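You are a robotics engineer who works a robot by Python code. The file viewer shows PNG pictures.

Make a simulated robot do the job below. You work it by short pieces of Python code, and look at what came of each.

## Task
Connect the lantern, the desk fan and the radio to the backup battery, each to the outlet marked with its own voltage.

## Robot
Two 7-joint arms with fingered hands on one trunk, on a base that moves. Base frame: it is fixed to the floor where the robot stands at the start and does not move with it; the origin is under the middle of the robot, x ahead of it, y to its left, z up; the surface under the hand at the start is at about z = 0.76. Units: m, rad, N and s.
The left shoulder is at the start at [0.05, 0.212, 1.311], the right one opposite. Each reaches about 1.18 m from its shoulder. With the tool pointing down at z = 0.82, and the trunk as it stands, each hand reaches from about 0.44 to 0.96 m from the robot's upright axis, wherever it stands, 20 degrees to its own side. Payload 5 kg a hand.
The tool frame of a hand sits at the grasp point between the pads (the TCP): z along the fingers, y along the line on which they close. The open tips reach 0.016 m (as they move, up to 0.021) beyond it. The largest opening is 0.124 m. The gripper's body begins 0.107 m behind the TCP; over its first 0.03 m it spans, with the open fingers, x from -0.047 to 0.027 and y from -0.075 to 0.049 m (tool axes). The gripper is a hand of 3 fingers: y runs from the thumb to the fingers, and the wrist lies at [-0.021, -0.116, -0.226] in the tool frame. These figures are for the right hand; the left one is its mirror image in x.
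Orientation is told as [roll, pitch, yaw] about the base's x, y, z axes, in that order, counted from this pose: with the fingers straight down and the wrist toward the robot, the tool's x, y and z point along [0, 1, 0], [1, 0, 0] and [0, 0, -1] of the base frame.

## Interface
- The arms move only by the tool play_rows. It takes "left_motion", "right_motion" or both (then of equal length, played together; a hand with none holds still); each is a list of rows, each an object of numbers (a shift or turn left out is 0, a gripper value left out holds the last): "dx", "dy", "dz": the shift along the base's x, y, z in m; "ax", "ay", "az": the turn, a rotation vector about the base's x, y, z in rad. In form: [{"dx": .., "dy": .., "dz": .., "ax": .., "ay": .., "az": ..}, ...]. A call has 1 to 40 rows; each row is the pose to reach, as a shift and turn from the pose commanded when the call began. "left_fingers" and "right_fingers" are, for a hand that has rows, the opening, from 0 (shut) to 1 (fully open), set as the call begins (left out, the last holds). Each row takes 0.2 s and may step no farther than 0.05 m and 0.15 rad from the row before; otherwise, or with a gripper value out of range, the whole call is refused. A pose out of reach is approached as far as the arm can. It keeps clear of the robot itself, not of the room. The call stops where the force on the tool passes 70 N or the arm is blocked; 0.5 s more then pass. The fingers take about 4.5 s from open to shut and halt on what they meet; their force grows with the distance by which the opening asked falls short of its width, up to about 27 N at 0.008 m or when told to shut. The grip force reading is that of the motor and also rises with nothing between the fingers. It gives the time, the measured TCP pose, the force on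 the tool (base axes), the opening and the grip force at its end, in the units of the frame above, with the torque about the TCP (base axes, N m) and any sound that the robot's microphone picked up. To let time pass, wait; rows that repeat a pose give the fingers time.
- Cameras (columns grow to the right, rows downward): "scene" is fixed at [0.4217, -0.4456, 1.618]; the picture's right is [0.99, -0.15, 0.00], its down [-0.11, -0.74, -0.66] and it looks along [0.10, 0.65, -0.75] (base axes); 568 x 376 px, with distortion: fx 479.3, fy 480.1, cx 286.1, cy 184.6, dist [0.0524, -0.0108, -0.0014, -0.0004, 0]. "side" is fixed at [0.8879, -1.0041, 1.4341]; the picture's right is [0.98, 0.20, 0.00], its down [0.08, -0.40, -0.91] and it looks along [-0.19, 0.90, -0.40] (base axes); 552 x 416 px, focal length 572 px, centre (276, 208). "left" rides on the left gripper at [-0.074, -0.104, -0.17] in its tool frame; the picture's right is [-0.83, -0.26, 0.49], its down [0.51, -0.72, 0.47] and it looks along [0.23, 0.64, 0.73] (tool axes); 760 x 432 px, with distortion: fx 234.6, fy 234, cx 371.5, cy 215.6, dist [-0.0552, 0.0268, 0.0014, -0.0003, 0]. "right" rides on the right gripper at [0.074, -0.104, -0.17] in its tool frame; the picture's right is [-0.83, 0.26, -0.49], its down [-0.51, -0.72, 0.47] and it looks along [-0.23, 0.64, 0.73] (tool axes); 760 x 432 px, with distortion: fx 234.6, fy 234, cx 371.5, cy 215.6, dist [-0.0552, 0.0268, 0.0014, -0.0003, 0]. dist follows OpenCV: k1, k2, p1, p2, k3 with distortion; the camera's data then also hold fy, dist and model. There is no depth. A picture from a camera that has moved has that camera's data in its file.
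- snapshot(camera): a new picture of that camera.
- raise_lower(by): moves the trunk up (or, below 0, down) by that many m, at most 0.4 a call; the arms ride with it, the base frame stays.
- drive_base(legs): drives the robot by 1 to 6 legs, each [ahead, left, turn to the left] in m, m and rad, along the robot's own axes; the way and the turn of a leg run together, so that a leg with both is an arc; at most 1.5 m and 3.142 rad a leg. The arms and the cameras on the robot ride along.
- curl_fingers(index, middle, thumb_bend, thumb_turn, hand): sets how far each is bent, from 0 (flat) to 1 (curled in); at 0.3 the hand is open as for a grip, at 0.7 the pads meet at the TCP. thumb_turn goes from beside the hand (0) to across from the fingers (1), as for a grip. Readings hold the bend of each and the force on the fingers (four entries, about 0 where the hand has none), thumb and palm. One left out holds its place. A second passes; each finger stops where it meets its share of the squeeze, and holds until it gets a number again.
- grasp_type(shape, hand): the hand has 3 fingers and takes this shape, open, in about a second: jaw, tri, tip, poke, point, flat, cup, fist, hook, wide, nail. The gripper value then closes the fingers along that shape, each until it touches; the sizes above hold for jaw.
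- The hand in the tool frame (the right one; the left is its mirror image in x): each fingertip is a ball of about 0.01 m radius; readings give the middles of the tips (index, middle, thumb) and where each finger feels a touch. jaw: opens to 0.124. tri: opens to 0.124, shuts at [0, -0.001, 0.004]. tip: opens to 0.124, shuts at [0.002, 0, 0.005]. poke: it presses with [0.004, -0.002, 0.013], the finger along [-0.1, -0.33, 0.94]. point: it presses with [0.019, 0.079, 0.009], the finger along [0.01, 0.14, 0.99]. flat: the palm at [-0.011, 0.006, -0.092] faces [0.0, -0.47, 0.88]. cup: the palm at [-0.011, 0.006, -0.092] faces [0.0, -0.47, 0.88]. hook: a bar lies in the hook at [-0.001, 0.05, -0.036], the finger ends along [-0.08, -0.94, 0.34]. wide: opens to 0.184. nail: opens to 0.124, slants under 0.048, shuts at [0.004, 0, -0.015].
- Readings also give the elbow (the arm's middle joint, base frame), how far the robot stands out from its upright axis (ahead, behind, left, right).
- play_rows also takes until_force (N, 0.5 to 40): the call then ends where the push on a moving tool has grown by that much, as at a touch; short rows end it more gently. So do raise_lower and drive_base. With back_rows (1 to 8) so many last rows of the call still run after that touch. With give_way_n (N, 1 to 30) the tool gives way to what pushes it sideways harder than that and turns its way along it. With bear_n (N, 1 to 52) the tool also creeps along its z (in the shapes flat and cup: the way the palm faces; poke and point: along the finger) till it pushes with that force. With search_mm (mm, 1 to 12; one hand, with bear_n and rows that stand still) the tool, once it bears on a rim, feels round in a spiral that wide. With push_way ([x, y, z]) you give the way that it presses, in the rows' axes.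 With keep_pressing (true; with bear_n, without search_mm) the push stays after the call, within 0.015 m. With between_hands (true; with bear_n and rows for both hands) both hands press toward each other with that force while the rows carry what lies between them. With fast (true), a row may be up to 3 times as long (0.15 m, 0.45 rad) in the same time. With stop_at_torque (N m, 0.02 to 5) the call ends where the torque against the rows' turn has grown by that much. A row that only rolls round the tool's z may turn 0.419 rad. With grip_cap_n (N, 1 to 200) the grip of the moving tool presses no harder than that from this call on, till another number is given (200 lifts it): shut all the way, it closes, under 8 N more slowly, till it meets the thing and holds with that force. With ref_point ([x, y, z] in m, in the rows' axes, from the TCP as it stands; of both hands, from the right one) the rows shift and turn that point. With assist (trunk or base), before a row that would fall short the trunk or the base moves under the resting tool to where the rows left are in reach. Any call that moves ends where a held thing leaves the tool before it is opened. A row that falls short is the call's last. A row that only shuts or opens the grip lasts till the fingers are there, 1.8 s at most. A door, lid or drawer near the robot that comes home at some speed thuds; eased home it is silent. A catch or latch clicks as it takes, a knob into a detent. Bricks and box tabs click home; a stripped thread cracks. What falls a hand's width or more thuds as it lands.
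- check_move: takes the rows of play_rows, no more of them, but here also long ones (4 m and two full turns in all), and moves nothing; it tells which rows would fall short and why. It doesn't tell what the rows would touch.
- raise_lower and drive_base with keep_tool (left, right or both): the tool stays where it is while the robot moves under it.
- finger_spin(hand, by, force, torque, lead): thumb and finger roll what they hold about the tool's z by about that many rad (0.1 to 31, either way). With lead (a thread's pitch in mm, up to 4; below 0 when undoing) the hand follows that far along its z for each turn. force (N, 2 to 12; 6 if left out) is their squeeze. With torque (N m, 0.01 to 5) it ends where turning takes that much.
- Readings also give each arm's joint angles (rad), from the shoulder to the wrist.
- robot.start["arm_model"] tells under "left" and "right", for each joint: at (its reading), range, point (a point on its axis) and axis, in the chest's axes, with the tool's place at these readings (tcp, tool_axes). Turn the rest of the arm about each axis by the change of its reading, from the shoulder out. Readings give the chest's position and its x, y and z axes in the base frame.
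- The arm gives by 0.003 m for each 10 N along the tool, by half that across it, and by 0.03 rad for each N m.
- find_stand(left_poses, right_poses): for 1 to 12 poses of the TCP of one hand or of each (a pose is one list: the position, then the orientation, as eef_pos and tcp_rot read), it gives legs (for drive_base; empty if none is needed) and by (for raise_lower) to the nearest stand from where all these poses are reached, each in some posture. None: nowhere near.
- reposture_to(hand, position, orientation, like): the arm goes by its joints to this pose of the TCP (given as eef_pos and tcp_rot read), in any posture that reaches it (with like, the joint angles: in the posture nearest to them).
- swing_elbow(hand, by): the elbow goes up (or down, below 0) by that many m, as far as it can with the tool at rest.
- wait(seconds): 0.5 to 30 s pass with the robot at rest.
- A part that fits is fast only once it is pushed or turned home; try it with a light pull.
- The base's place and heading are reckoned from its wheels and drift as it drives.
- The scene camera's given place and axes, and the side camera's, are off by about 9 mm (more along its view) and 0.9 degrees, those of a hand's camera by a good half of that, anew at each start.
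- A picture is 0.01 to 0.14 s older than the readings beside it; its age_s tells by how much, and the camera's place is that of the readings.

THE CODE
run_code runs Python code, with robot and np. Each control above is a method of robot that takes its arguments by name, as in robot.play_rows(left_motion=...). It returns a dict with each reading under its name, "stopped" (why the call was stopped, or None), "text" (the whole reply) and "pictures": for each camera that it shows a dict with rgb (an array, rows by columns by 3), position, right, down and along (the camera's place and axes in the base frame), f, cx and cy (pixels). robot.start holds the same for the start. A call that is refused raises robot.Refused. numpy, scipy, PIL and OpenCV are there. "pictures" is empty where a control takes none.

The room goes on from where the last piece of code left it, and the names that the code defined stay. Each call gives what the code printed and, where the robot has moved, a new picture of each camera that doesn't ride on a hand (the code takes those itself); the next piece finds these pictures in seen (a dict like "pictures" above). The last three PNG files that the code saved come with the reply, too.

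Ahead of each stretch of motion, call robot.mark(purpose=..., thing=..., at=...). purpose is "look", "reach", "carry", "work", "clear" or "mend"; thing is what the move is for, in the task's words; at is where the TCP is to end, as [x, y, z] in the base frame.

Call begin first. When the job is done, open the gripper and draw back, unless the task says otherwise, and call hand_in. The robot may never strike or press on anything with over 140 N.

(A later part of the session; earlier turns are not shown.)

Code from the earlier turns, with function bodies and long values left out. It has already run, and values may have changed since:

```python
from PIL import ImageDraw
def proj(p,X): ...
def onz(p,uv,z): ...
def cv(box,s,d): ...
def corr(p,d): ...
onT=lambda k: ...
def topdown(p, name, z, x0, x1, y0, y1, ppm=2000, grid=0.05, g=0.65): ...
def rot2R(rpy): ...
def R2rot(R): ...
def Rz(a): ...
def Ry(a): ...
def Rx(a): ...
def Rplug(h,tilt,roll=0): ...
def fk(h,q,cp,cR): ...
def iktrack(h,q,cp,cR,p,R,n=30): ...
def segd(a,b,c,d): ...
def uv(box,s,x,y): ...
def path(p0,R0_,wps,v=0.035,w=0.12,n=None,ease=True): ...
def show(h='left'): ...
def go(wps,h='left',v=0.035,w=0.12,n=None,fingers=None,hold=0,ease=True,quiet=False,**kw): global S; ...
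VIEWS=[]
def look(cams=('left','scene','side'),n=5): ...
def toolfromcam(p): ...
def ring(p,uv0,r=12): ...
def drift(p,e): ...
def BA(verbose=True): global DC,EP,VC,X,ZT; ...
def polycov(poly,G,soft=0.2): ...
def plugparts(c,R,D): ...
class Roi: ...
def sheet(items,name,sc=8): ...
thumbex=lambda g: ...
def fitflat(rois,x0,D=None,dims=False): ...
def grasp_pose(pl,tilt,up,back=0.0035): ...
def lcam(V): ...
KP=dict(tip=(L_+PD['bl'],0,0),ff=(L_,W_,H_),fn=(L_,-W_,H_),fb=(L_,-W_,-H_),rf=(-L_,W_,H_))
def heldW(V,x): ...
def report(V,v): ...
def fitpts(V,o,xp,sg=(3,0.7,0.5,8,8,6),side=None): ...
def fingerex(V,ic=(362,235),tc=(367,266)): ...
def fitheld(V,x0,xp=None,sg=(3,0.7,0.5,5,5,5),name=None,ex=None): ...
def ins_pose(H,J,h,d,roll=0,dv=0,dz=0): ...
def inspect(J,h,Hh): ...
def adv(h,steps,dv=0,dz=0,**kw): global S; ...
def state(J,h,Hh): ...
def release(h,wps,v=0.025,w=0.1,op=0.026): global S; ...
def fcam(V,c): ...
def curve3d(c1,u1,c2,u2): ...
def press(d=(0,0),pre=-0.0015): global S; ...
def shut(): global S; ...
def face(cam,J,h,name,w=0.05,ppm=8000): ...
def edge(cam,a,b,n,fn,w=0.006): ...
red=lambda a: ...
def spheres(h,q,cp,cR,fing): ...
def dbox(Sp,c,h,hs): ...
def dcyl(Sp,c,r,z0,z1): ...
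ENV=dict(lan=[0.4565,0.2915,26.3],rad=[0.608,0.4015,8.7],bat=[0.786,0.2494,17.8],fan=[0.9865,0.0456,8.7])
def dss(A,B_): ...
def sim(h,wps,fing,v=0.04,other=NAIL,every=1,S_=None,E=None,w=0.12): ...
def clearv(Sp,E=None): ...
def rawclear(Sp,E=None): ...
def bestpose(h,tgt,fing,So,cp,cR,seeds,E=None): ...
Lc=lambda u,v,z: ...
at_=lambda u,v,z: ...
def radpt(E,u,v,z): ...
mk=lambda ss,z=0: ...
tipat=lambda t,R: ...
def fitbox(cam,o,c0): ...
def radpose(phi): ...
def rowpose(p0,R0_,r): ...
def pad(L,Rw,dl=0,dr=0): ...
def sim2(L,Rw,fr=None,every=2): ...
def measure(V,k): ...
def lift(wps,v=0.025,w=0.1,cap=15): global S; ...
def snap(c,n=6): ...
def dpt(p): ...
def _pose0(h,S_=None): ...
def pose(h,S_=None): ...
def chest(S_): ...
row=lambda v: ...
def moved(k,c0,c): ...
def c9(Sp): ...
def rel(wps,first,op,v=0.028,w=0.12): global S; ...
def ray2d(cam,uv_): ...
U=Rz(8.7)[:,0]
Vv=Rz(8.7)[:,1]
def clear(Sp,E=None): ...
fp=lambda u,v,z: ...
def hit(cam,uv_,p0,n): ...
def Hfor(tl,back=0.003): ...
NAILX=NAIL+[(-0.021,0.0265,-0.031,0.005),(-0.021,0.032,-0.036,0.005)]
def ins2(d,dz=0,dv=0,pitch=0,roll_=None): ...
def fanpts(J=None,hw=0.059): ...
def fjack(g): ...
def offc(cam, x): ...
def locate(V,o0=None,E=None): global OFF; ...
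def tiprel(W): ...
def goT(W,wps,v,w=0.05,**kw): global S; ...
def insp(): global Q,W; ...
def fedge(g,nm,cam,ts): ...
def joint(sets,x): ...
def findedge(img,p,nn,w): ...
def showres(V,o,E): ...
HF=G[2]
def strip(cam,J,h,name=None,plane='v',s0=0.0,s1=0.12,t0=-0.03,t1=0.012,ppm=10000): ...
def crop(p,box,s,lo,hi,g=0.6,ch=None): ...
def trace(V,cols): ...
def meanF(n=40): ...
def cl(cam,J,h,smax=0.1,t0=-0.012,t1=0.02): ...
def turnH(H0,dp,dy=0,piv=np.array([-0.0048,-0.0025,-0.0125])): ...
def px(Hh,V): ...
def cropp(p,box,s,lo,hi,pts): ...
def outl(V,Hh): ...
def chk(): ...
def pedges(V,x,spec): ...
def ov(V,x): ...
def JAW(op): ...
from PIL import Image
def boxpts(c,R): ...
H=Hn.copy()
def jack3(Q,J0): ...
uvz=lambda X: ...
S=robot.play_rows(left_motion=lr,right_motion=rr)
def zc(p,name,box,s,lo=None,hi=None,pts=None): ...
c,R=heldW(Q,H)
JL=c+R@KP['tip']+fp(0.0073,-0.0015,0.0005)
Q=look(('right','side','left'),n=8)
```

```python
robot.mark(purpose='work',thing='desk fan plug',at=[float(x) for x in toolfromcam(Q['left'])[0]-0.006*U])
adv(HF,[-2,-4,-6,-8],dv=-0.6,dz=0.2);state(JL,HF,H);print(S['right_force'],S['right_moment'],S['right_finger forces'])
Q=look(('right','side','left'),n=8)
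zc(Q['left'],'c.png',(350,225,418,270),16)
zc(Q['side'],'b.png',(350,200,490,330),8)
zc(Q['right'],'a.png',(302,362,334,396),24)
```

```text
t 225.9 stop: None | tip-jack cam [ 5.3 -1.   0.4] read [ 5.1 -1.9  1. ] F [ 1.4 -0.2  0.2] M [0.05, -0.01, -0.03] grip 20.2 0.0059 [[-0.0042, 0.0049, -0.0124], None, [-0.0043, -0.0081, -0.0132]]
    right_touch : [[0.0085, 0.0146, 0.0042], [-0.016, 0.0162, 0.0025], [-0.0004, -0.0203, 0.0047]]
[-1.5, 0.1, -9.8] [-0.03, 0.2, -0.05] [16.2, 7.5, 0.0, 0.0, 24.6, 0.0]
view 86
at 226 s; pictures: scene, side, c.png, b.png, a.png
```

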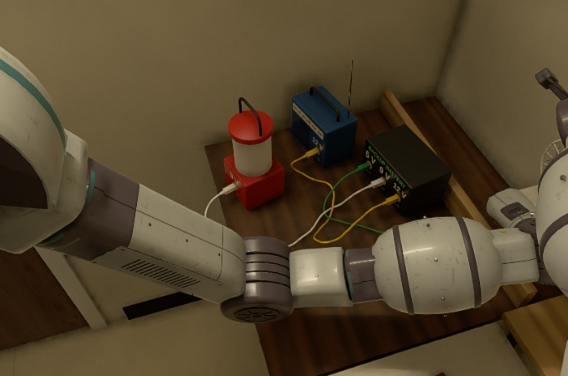

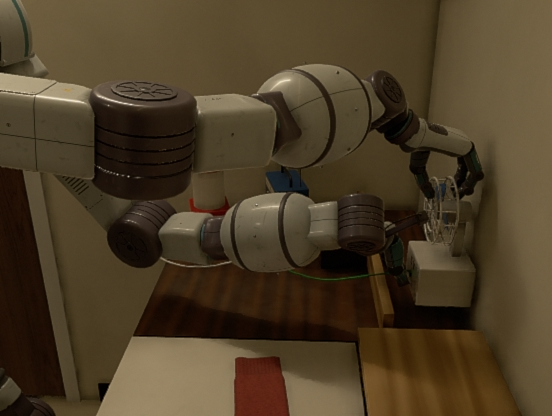

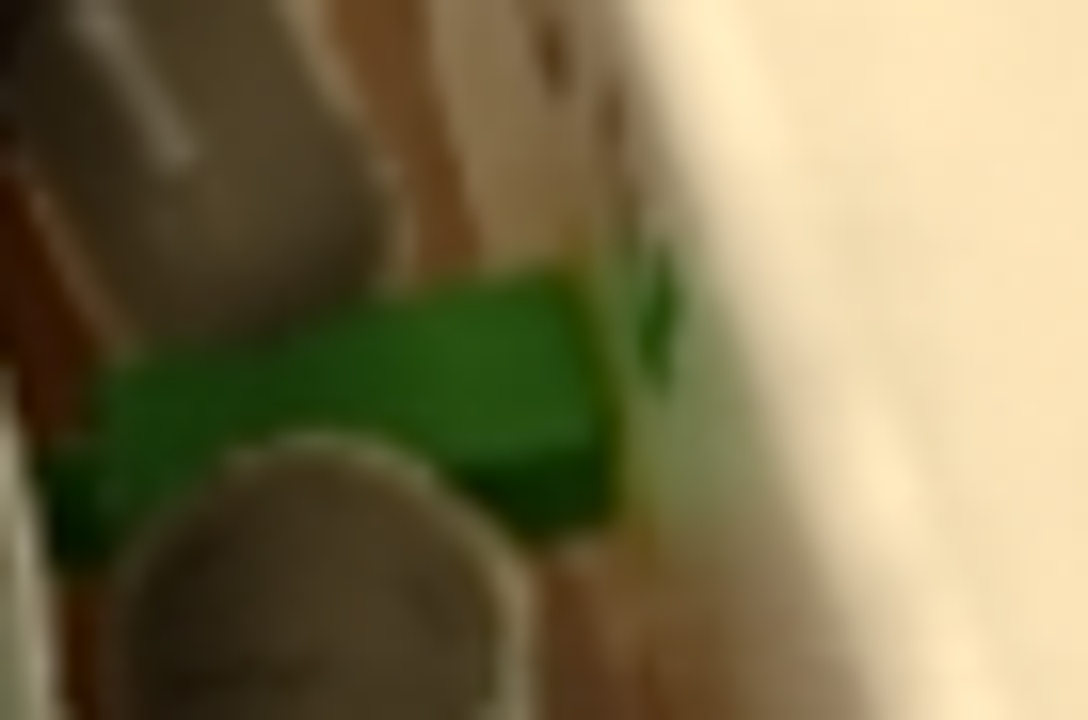

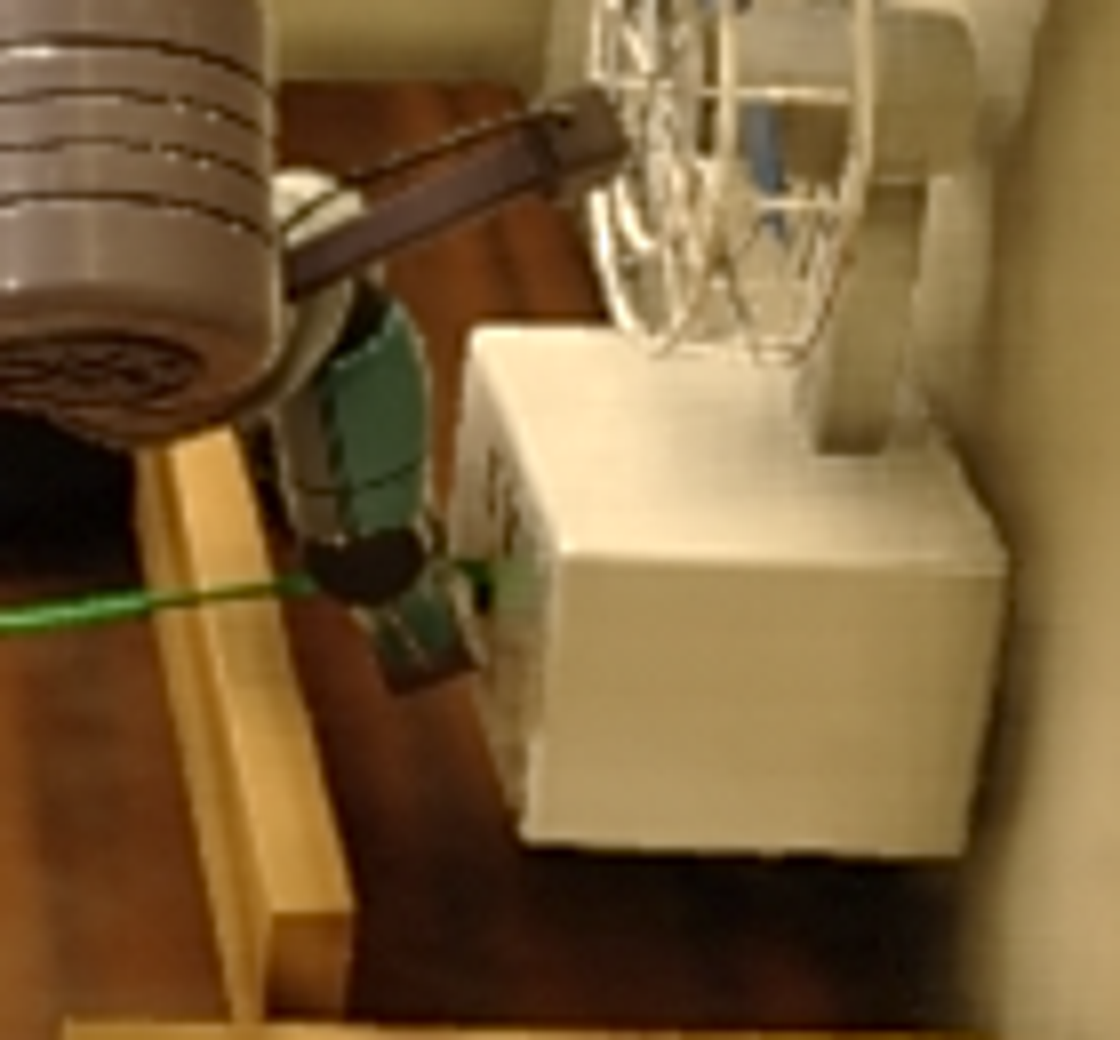

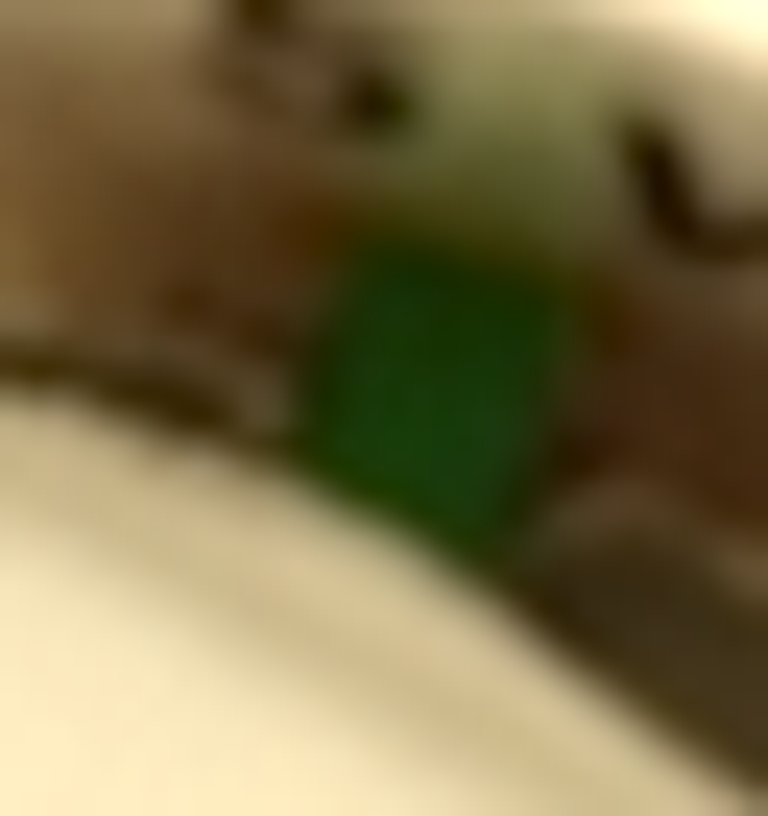

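```python
pl,Rl=toolfromcam(Q['left'])
first=fp(-0.010,-0.003,0.022)
RLp=rot2R(np.radians([-20,-4,85]))
wl=[(pl+fp(-0.05,-0.003,0.052),Rl),(pl+fp(-0.16,0.01,0.085),Rl),(np.array([0.66,0.06,0.95]),RLp)]
print(ENV)
sim('left',[(pl+first,Rl)]+wl,NAILX if not callable(NAILX) else NAILX(0.02),other=JAW(0.03),v=0.028)
```

```text
{'lan': [np.float64(0.45013920128997337), np.float64(0.2876715015511909), np.float64(25.620784501244668)], 'rad': [np.float64(0.6316849359820903), np.float64(0.407156396655542), np.float64(22.825303888500216)], 'bat': [0.786, 0.2494, 17.8], 'fan': [np.float64(1.0164673864875837), np.float64(0.05089862380553457), np.float64(8.853606157004588)]}
0 [0.936 0.039 0.839] [ 0.91  0.06 -0.2   1.33 -0.67 -1.7   1.89] e 0.000 elb [ 0.42 -0.05  0.93] {'fan': (0.0215, 16), 'cage': (0.0406, 20), 'rail': (0.0324, 16)} arm (0.075, (0, 1))
1 [0.924 0.036 0.857] [ 0.9   0.06 -0.2   1.4  -0.68 -1.75  1.87] e 0.000 elb [ 0.42 -0.04  0.92] {'fan': (0.04, 16), 'rail': (0.0447, 16)} arm (0.066, (0, 25))
2 [0.901 0.032 0.874] [ 0.86  0.04 -0.18  1.5  -0.72 -1.78  1.81] e 0.000 elb [ 0.4  -0.05  0.91] {} arm (0.045, (0, 26))
3 [0.877 0.03  0.886] [ 0.81 -0.01 -0.13  1.59 -0.79 -1.79  1.73] e 0.000 elb [ 0.39 -0.07  0.9 ] {} arm (0.031, (0, 26))
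4 [0.85  0.029 0.894] [ 0.77 -0.06 -0.08  1.68 -0.85 -1.78  1.66] e 0.000 elb [ 0.37 -0.1   0.89] {} arm (0.025, (0, 26))
5 [0.823 0.028 0.901] [ 0.72 -0.1  -0.04  1.76 -0.91 -1.77  1.6 ] e 0.000 elb [ 0.35 -0.12  0.88] {} arm (0.024, (0, 26))
6 [0.795 0.027 0.908] [ 0.67 -0.14 -0.02  1.85 -0.95 -1.77  1.54] e 0.000 elb [ 0.33 -0.14  0.87] {} arm (0.03, (0, 26))
7 [0.768 0.028 0.916] [ 0.63 -0.16 -0.01  1.93 -0.97 -1.77  1.5 ] e 0.000 elb [ 0.31 -0.15  0.87] {} arm (0.039, (0, 26))
8 [0.742 0.031 0.924] [ 0.59 -0.17 -0.01  2.01 -0.97 -1.77  1.42] e 0.000 elb [ 0.29 -0.15  0.86] {} arm (0.047, (2, 26))
9 [0.716 0.038 0.932] [ 0.55 -0.16  0.01  2.1  -0.93 -1.77  1.32] e 0.000 elb [ 0.27 -0.15  0.86] {} arm (0.055, (2, 26))
10 [0.691 0.047 0.94 ] [ 0.51 -0.16  0.04  2.19 -0.88 -1.77  1.2 ] e 0.000 elb [ 0.25 -0.14  0.85] {} arm (0.07, (2, 26))
11 [0.67  0.056 0.947] [ 0.49 -0.15  0.07  2.26 -0.83 -1.76  1.09] e 0.000 elb [ 0.24 -0.14  0.85] {} arm (0.086, (2, 26))
12 [0.66 0.06 0.95] [ 0.48 -0.15  0.09  2.29 -0.79 -1.76  1.03] e 0.000 elb [ 0.24 -0.14  0.85] {} arm (0.096, (2, 26))
13 every row is in reach
at 226 s; pictures: scene, side
```

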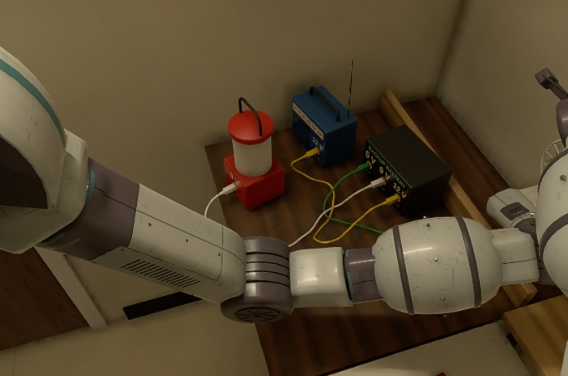

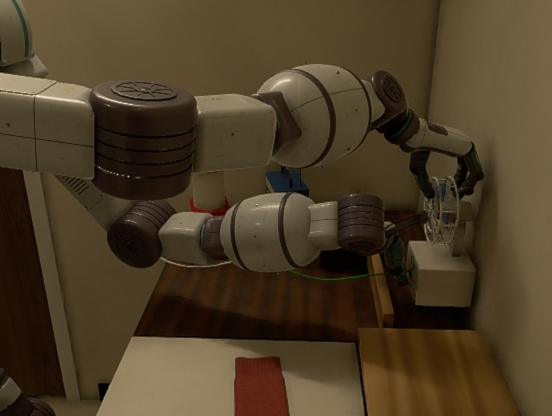

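```python
RLp=rot2R(np.radians([-22,-4,88]))
wl=[(pl+fp(-0.05,0.0,0.036),Rl),(pl+fp(-0.15,0.025,0.045),Rl),(np.array([0.68,0.07,0.905]),RLp)]
sim('left',[(pl+first,Rl)]+wl,NAILX if not callable(NAILX) else NAILX(0.02),other=JAW(0.03),v=0.028)
```

```text
0 [0.936 0.039 0.84 ] [ 0.91  0.06 -0.2   1.33 -0.67 -1.71  1.89] e 0.000 elb [ 0.42 -0.05  0.93] {'fan': (0.0214, 16), 'cage': (0.0401, 20), 'rail': (0.0332, 16)} arm (0.074, (0, 1))
1 [0.924 0.036 0.854] [ 0.9   0.06 -0.2   1.4  -0.68 -1.74  1.87] e 0.000 elb [ 0.42 -0.04  0.92] {'fan': (0.0388, 16), 'rail': (0.0418, 16)} arm (0.069, (0, 25))
2 [0.896 0.034 0.863] [ 0.84  0.05 -0.18  1.5  -0.71 -1.78  1.82] e 0.000 elb [ 0.4  -0.05  0.91] {'rail': (0.0495, 16)} arm (0.055, (0, 26))
3 [0.869 0.035 0.866] [ 0.79  0.02 -0.15  1.59 -0.75 -1.78  1.77] e 0.000 elb [ 0.37 -0.06  0.89] {} arm (0.051, (0, 26))
4 [0.842 0.037 0.868] [ 0.73 -0.01 -0.11  1.67 -0.8  -1.78  1.72] e 0.000 elb [ 0.35 -0.08  0.88] {} arm (0.053, (0, 26))
5 [0.814 0.04  0.87 ] [ 0.68 -0.04 -0.08  1.76 -0.84 -1.77  1.67] e 0.000 elb [ 0.33 -0.09  0.87] {} arm (0.059, (0, 26))
6 [0.787 0.044 0.873] [ 0.63 -0.06 -0.05  1.83 -0.86 -1.77  1.63] e 0.000 elb [ 0.3  -0.1   0.86] {} arm (0.068, (0, 26))
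7 [0.761 0.048 0.877] [ 0.58 -0.07 -0.04  1.91 -0.87 -1.76  1.57] e 0.000 elb [ 0.28 -0.1   0.85] {} arm (0.08, (0, 26))
8 [0.735 0.054 0.884] [ 0.53 -0.06 -0.03  2.   -0.84 -1.76  1.5 ] e 0.000 elb [ 0.26 -0.1   0.85] {} arm (0.093, (2, 26))
9 [0.71  0.061 0.893] [ 0.48 -0.04 -0.01  2.09 -0.79 -1.76  1.41] e 0.000 elb [ 0.24 -0.09  0.84] {} arm (0.099, (2, 26))
10 [0.69  0.067 0.901] [ 0.45 -0.02  0.01  2.16 -0.73 -1.76  1.33] e 0.000 elb [ 0.22 -0.08  0.84] {} arm (0.108, (2, 26))
11 [0.68  0.07  0.905] [ 0.43 -0.01  0.02  2.2  -0.7  -1.76  1.28] e 0.000 elb [ 0.21 -0.07  0.84] {} arm (0.114, (2, 26))
12 every row is in reach
at 226 s; pictures: scene, side
```

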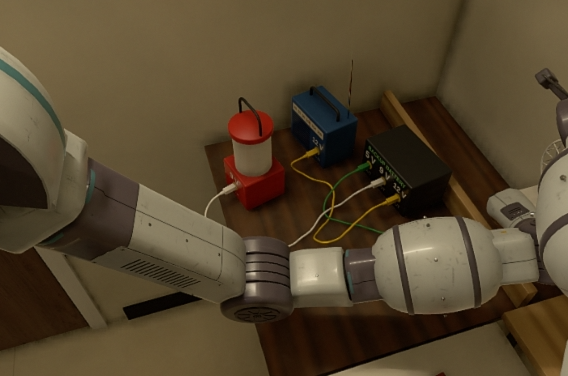

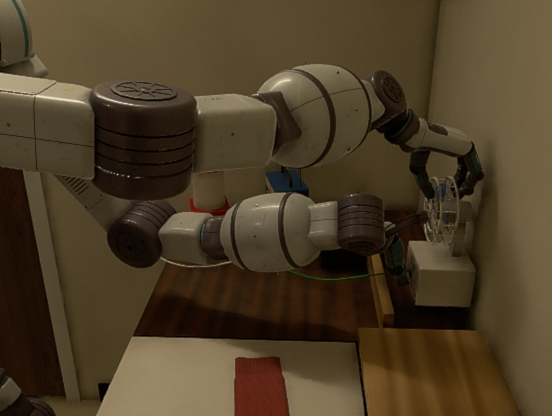

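```python
wl[-1]=(np.array([0.70,0.065,0.90]),RLp)
robot.mark(purpose='clear',thing='desk fan plug',at=[0.70,0.065,0.90])
rel(wl,first,0.022);show('right')
Q=look(('right','side','left','scene'),n=10)
zc(Q['side'],'b.png',(340,230,490,330),8)
zc(Q['right'],'a.png',(262,340,384,432),9)
cs=fcam(Q,'scene');u=proj(cs,JL)[0].astype(int);print(u)
zc(Q['scene'],'c.png',(u[0]-100,u[1]-60,min(568,u[0]+30),u[1]+60),8)
```

```text
t 230.5 stop None pos [0.7    0.0622 0.9027] rot [-0.383 -0.068  1.539] F [-0.4, -0.2, 0.3] M [0.03, -0.01, 0.02] open 0.0247 grip 0.1 [0.0, 0.0, 0.0, 0.1, 0.0, 0.0]
   tips [[-0.005, 0.0219, -0.0153], [0.0129, -0.0037, -0.0568], [-0.0033, -0.0221, -0.0168]] q [ 0.483  0.218 -0.141  2.149 -0.543 -1.902  1.511] elbow [0.2339 0.0284 0.8541]
    right_touch : [[0.008, 0.0142, 0.0047], [-0.015, 0.0137, 0.0032], [-0.0012, -0.0203, 0.0039]]
    left joints allow a turn about the tool's z of : [5.76, -1.047]
    stops so far : 1
t 230.5 stop None pos [1.0007 0.0446 1.0257] rot [ 0.262 -0.205  0.152] F [0.0, 0.3, -10.9] M [-0.01, 0.16, -0.03] open 0.0242 grip 23.8 [16.2, 6.4, 0.0, 0.1, 22.9, 0.1]
   tips [[0.0069, 0.0226, 0.006], [-0.0146, 0.0224, 0.0053], [-0.0011, -0.0266, 0.004]] q [ 1.777 -0.049 -1.566  1.    -2.367  0.853 -1.878] elbow [ 0.6137 -0.4246  1.2466]
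    right_touch : [[0.008, 0.0142, 0.0047], [-0.015, 0.0137, 0.0032], [-0.0012, -0.0203, 0.0039]]
    left joints allow a turn about the tool's z of : [5.76, -1.047]
    stops so far : 1
view 87
[524 226]
at 231 s; pictures: scene, side, b.png, a.png, c.png
```

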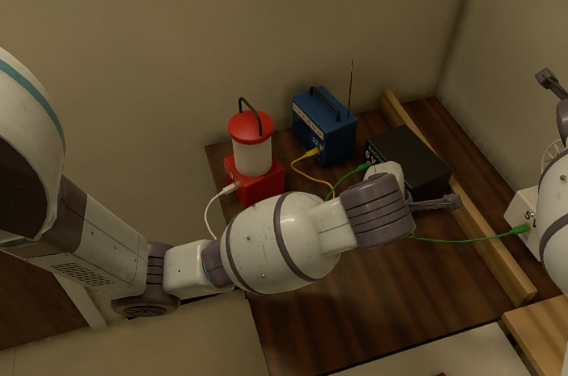

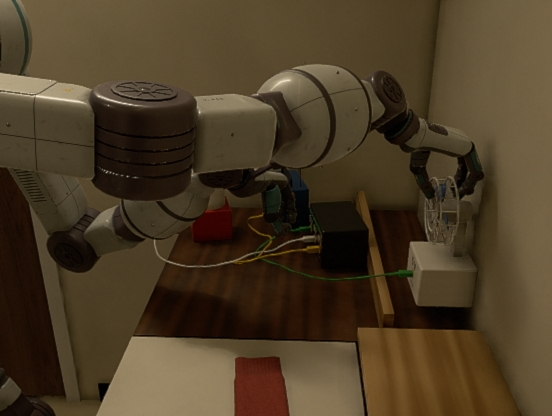

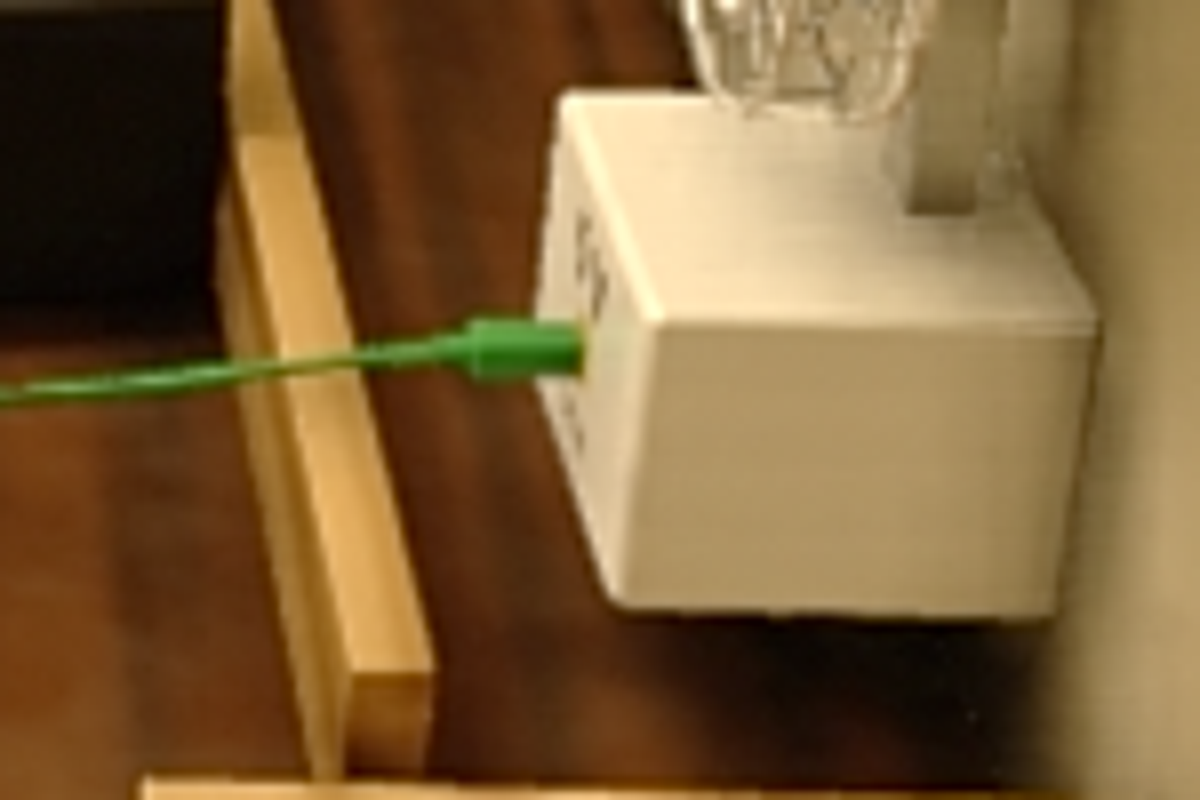

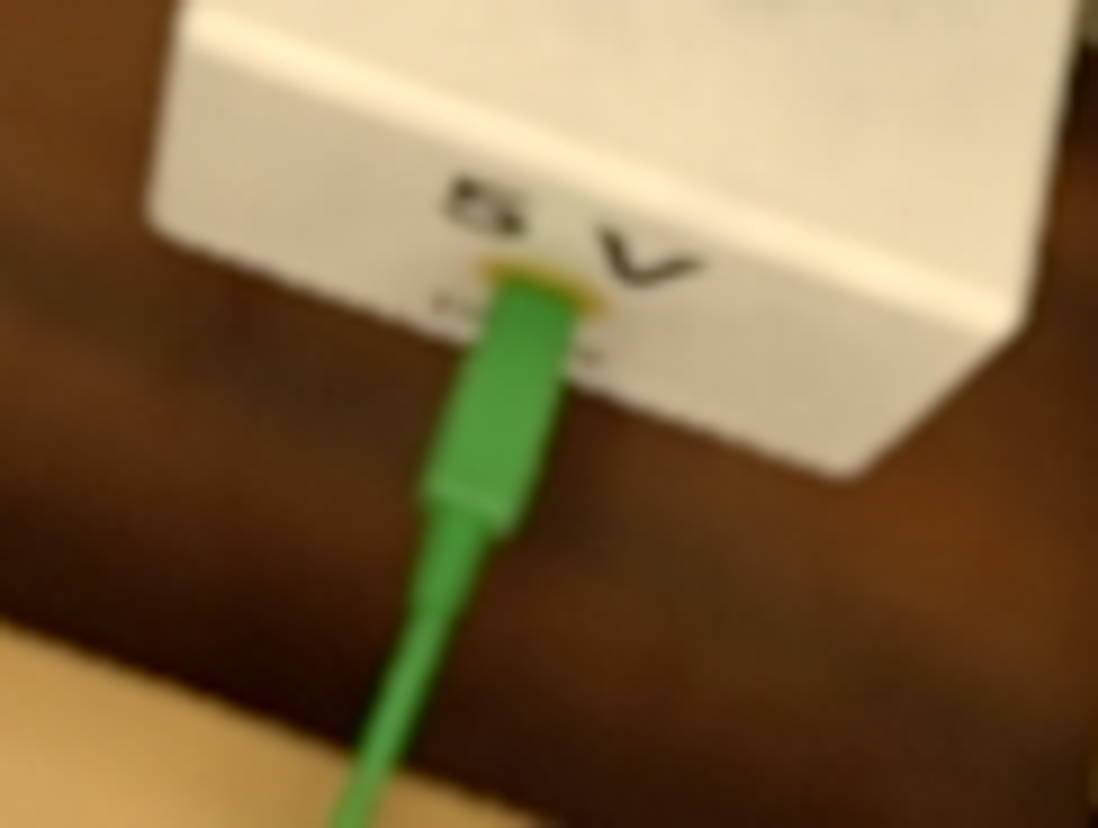

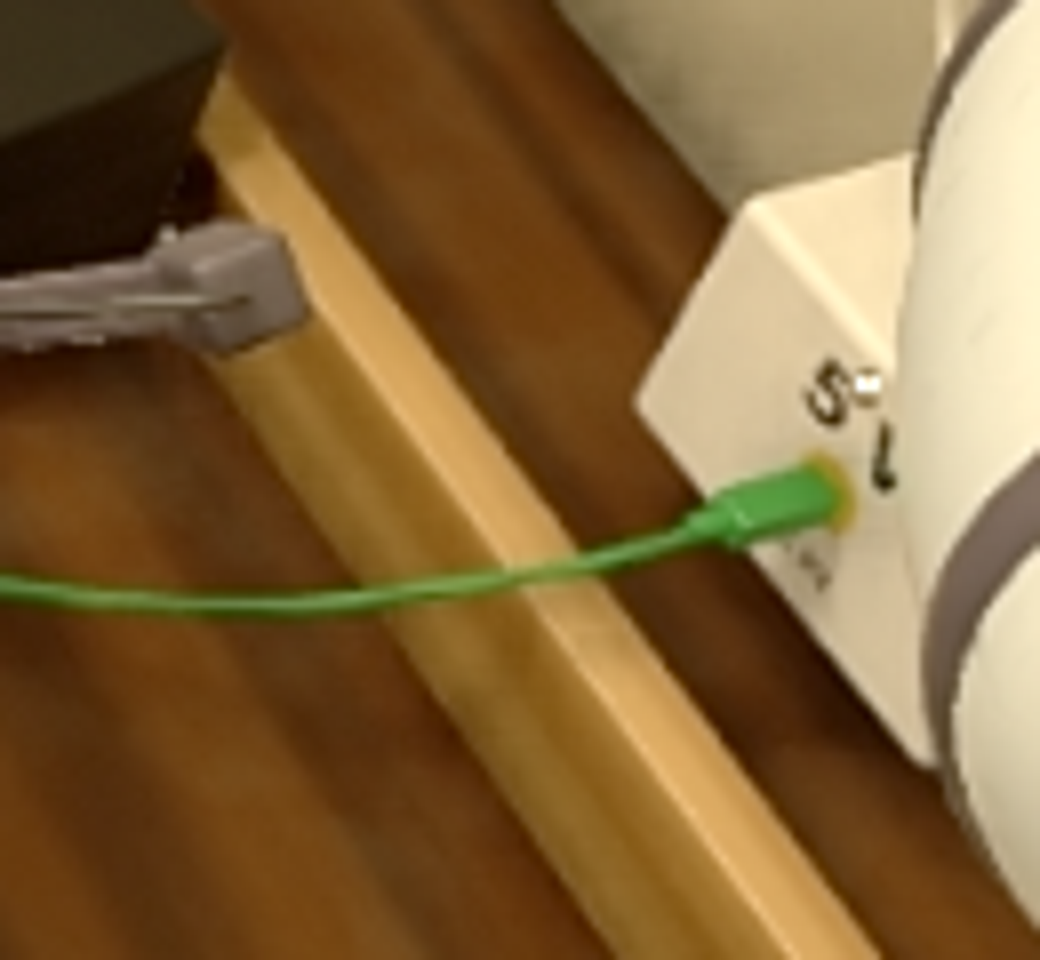

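```python
pr,Rr=pose('right')
robot.mark(purpose='carry',thing='desk fan',at=[float(x) for x in pr+[0,0,-0.039]])
zs=[1.5,4.5,8,11.5,14.5,17,19,20.5,22,23,24]
S=robot.play_rows(right_motion=[row(fp(min(1,z/8)*0.001,0,-z/1e3)) for z in zs],until_force=3.5);show('right')
def chk():
    Q=look(('right','side','scene'),n=8)
    zc(Q['side'],'b.png',(340,230,490,330),8)
    zc(Q['right'],'a.png',(262,340,384,432),9)
    zc(Q['scene'],'c.png',(440,196,550,276),10)
    return Q
Q=chk()
```

```text
t 233.1 stop None pos [1.0014 0.0439 1.002 ] rot [ 0.262 -0.205  0.152] F [0.8, 0.3, -7.7] M [-0.02, 0.17, -0.03] open 0.0242 grip 24.3 [16.6, 6.6, 0.0, 0.1, 22.8, 0.0]
   tips [[0.0069, 0.0226, 0.006], [-0.0146, 0.0224, 0.0053], [-0.0002, -0.027, 0.0043]] q [ 1.752 -0.056 -1.58   0.979 -2.388  0.827 -1.868] elbow [ 0.6104 -0.425   1.2327]
    right_touch : [[0.0073, 0.0162, 0.0041], [-0.0147, 0.0153, 0.0036], [-0.001, -0.0197, 0.0049]]
    right joints allow a turn about the tool's z of : [0.873, -0.524]
    stops so far : 1
view 88
at 233 s; pictures: scene, side, b.png, a.png, c.png
```

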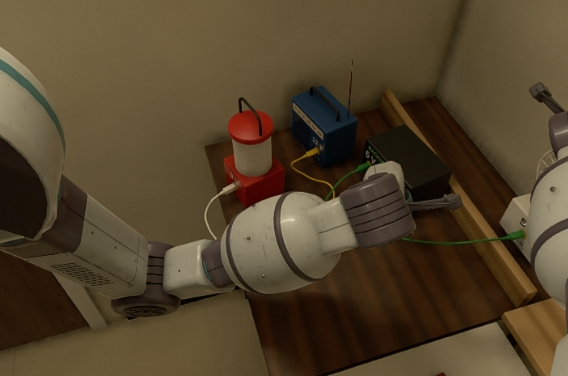

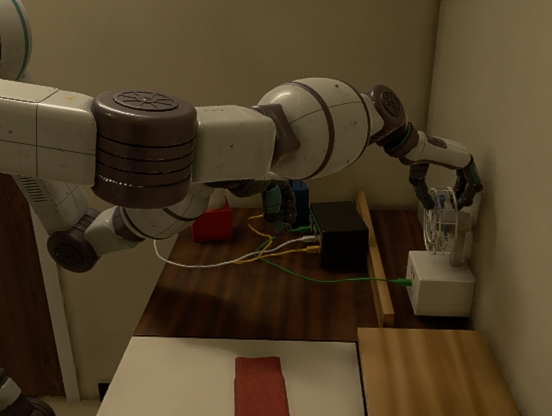

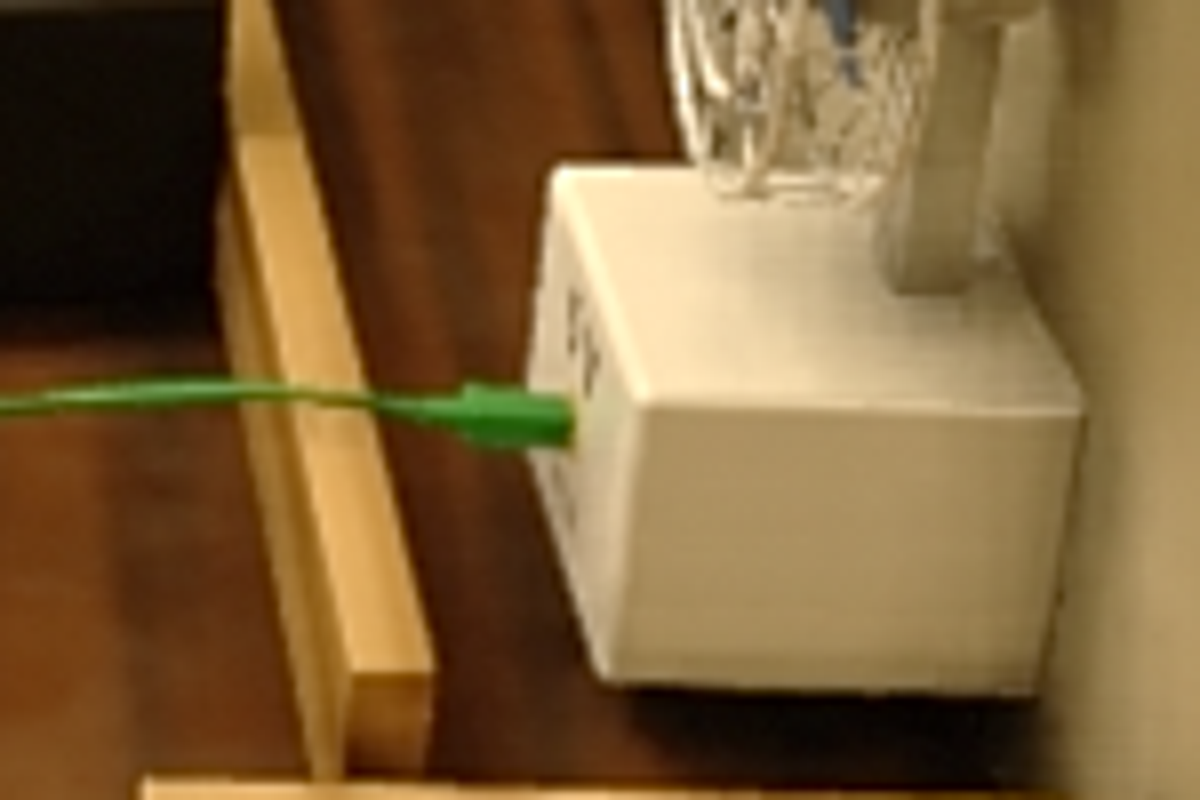

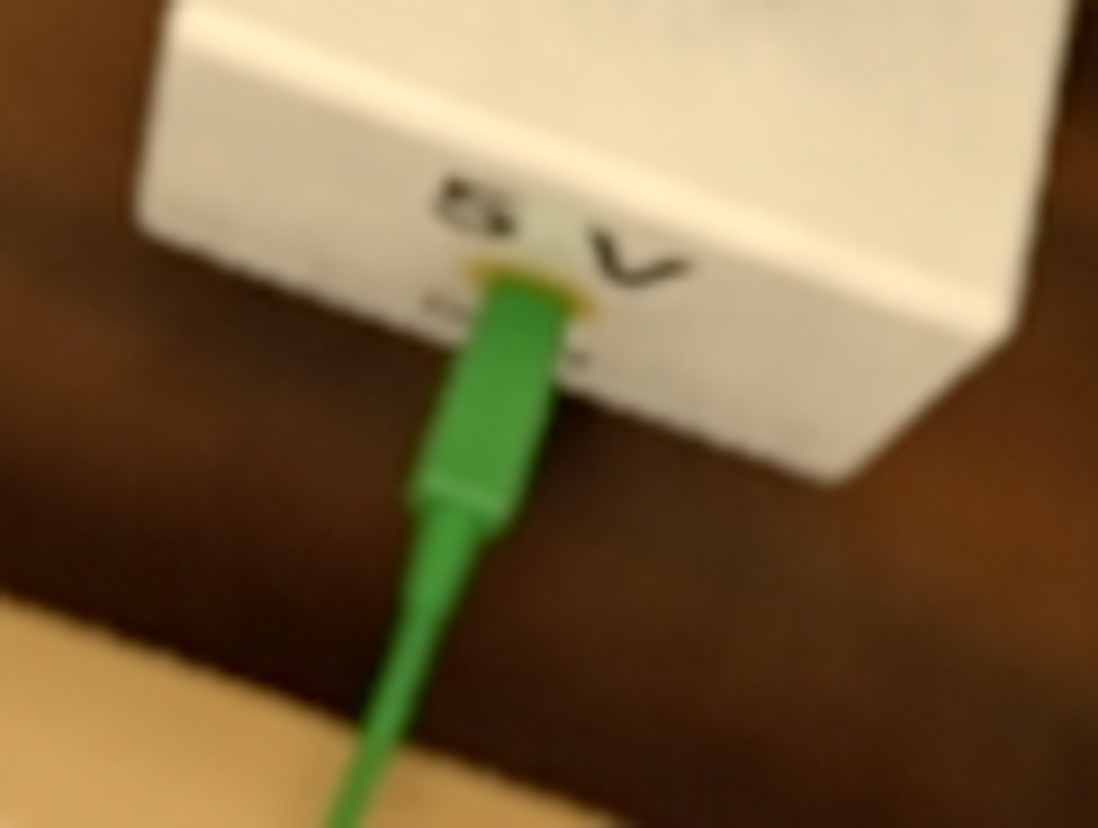

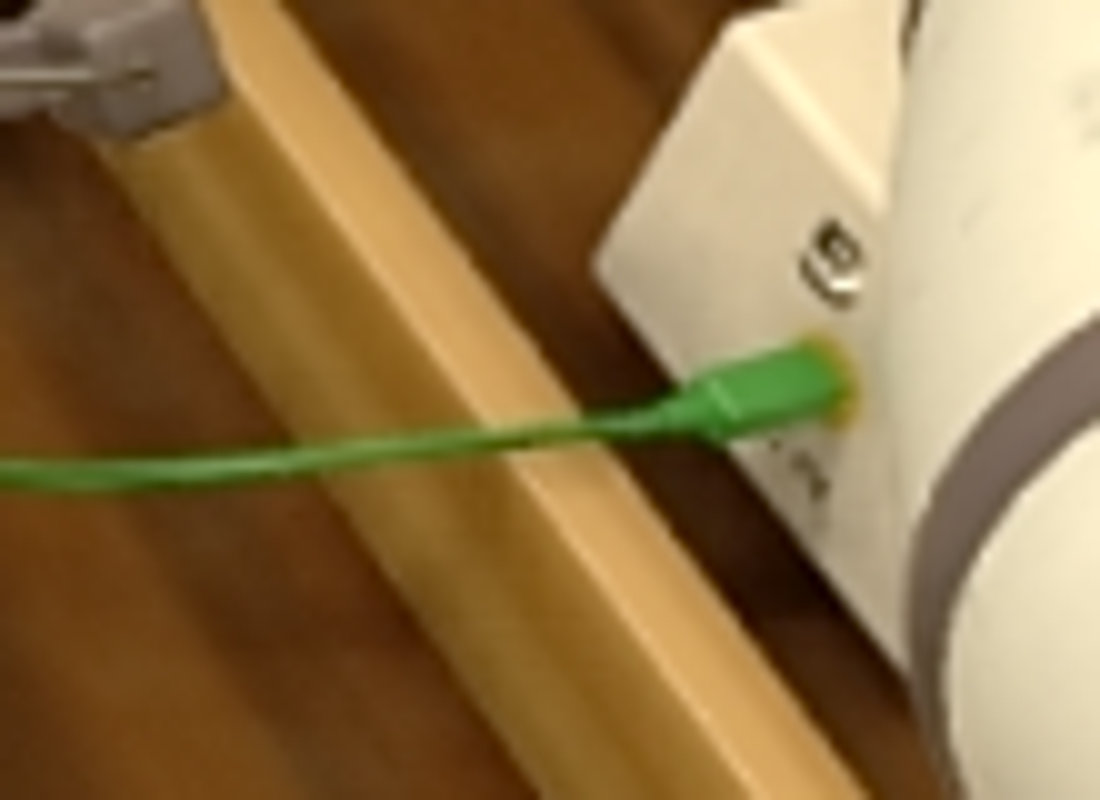

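```python
Q=look(('right','side','scene'),n=20)
def cl_side(V,x0=345,x1=411,y0=264,y1=296):
    a=np.asarray(V['side']['rgb'],np.float32);out=[]
    g=a[...,1]-0.72*a[...,0]-0.28*a[...,2]
    for x in range(x0,x1):
        col=g[y0:y1,x];k=int(col.argmax());lo,hi=max(0,k-5),min(len(col),k+6)
        w=np.clip(col[lo:hi]-0.3*col.max(),0,None);out.append((x,y0+lo+(w*np.arange(hi-lo)).sum()/w.sum()))
    return np.array(out)
def uz(V,v=-0.104,**k):
    c=cl_side(V,**k);cam=fcam(V,'side');P=np.array([hit(cam,q-[1.3,0.5],fp(0,v,0),Vv) for q in c]);return np.c_[P@U,P[:,2]]*1e3
def plotuz(As,name='a.png'):
    im=Image.new('RGB',(1400,700),'white');d=ImageDraw.Draw(im);f=lambda u,z:((u-825)*10,(855-z)*10)
    for u in range(830,965,10): d.line([f(u,785),f(u,855)],fill=(225,225,225));d.text(f(u,790),str(u),fill=0)
    for z in range(790,855,10): d.line([f(825,z),f(965,z)],fill=(225,225,225));d.text(f(826,z),str(z),fill=0)
    d.rectangle([f(885.5,817),f(905.5,785)],outline=(150,90,0))
    for A,c in zip(As,['blue','red','green','black','magenta','orange']):
        for q in A: x,y=f(*q);d.ellipse([x-3,y-3,x+3,y+3],fill=c)
    im.save(name)
A0=uz(VIEWS[87]);A1=uz(Q);plotuz([A0,A1])
# gap from the right hand camera: rail's back edge against the plug
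cam=fcam(Q,'right')
E=[onz(cam,q,0.817) for q in cv((262,340),9,dict(a=(0,598),b=(365,722),c=(640,822))).values()]
print([uvz(e) for e in E])
for k,(q,z) in dict(front=((530,285),0.8175),rear=((462,495),0.8205),sleeve=((425,612),0.8175)).items(): print(k,uvz(onz(cam,cv((262,340),9,{0:q})[0],z)))
```

```text
view 89
[array([904. , -52.9, 817. ]), array([ 904.6, -100.8,  817. ]), array([ 904.5, -137.7,  817. ])]
front [ 955.  -102.8  817.5]
rear [ 928.7 -103.   820.5]
sleeve [ 916.5 -103.5  817.5]
at 233 s; pictures: a.png
```

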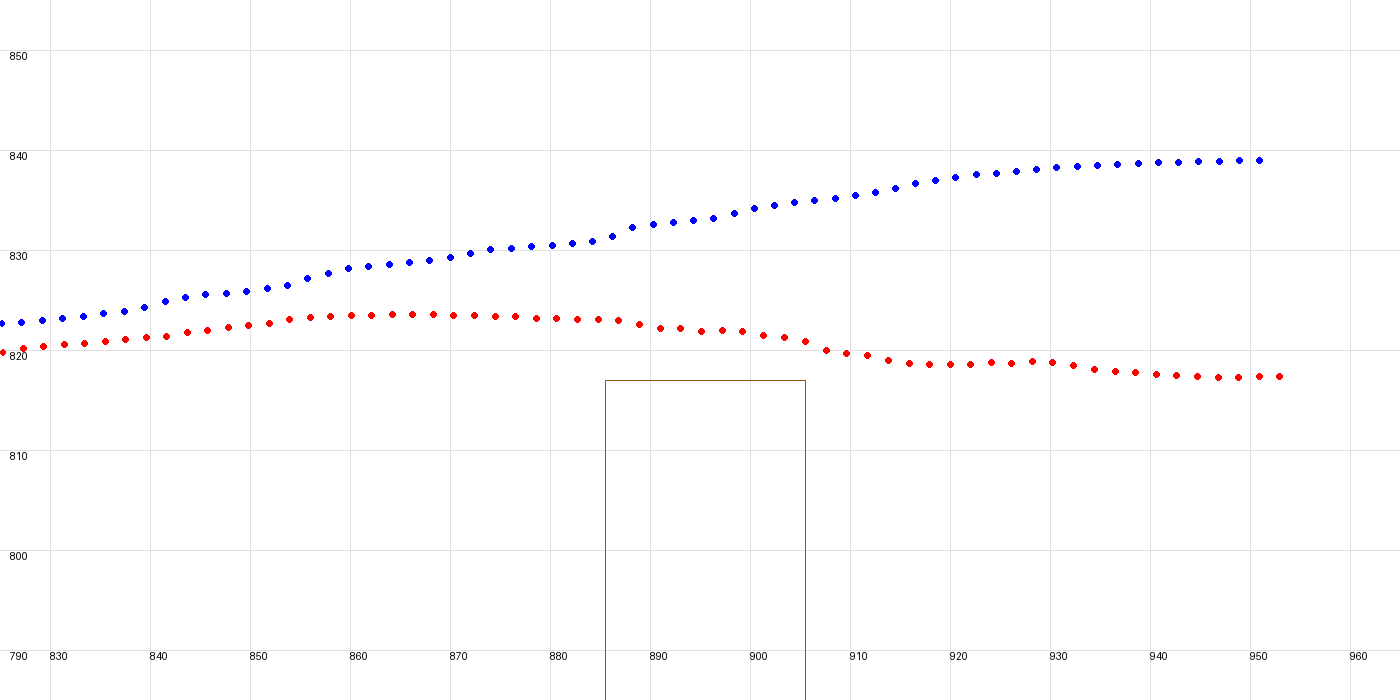

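```python
S=robot.play_rows(right_motion=[row([0,0,-z/1e3]) for z in (0.7,1.5,2.4,3.3,4.2,5.1,6)],until_force=3);show('right')
Q=look(('right','side','scene'),n=16)
zc(Q['side'],'b.png',(350,255,430,305),15)
zc(Q['right'],'c.png',(280,355,350,432),11)
A2=uz(Q);plotuz([A0,A1,A2])
```

```text
t 234.8 stop None pos [1.002  0.0454 0.9975] rot [ 0.262 -0.205  0.152] F [0.0, -0.6, -7.7] M [-0.05, 0.21, -0.03] open 0.0242 grip 23.7 [16.9, 6.5, 0.0, 0.0, 22.9, 0.0]
   tips [[0.0069, 0.0226, 0.006], [-0.0146, 0.0224, 0.0053], [-0.0002, -0.027, 0.0043]] q [ 1.747 -0.061 -1.581  0.969 -2.388  0.82  -1.869] elbow [ 0.6108 -0.4232  1.2306]
    right_touch : [[0.0081, 0.016, 0.0041], [-0.0155, 0.0155, 0.0031], [-0.002, -0.0211, 0.005]]
    right joints allow a turn about the tool's z of : [0.873, -0.524]
    stops so far : 1
view 90
at 235 s; pictures: scene, side, b.png, c.png, a.png
```

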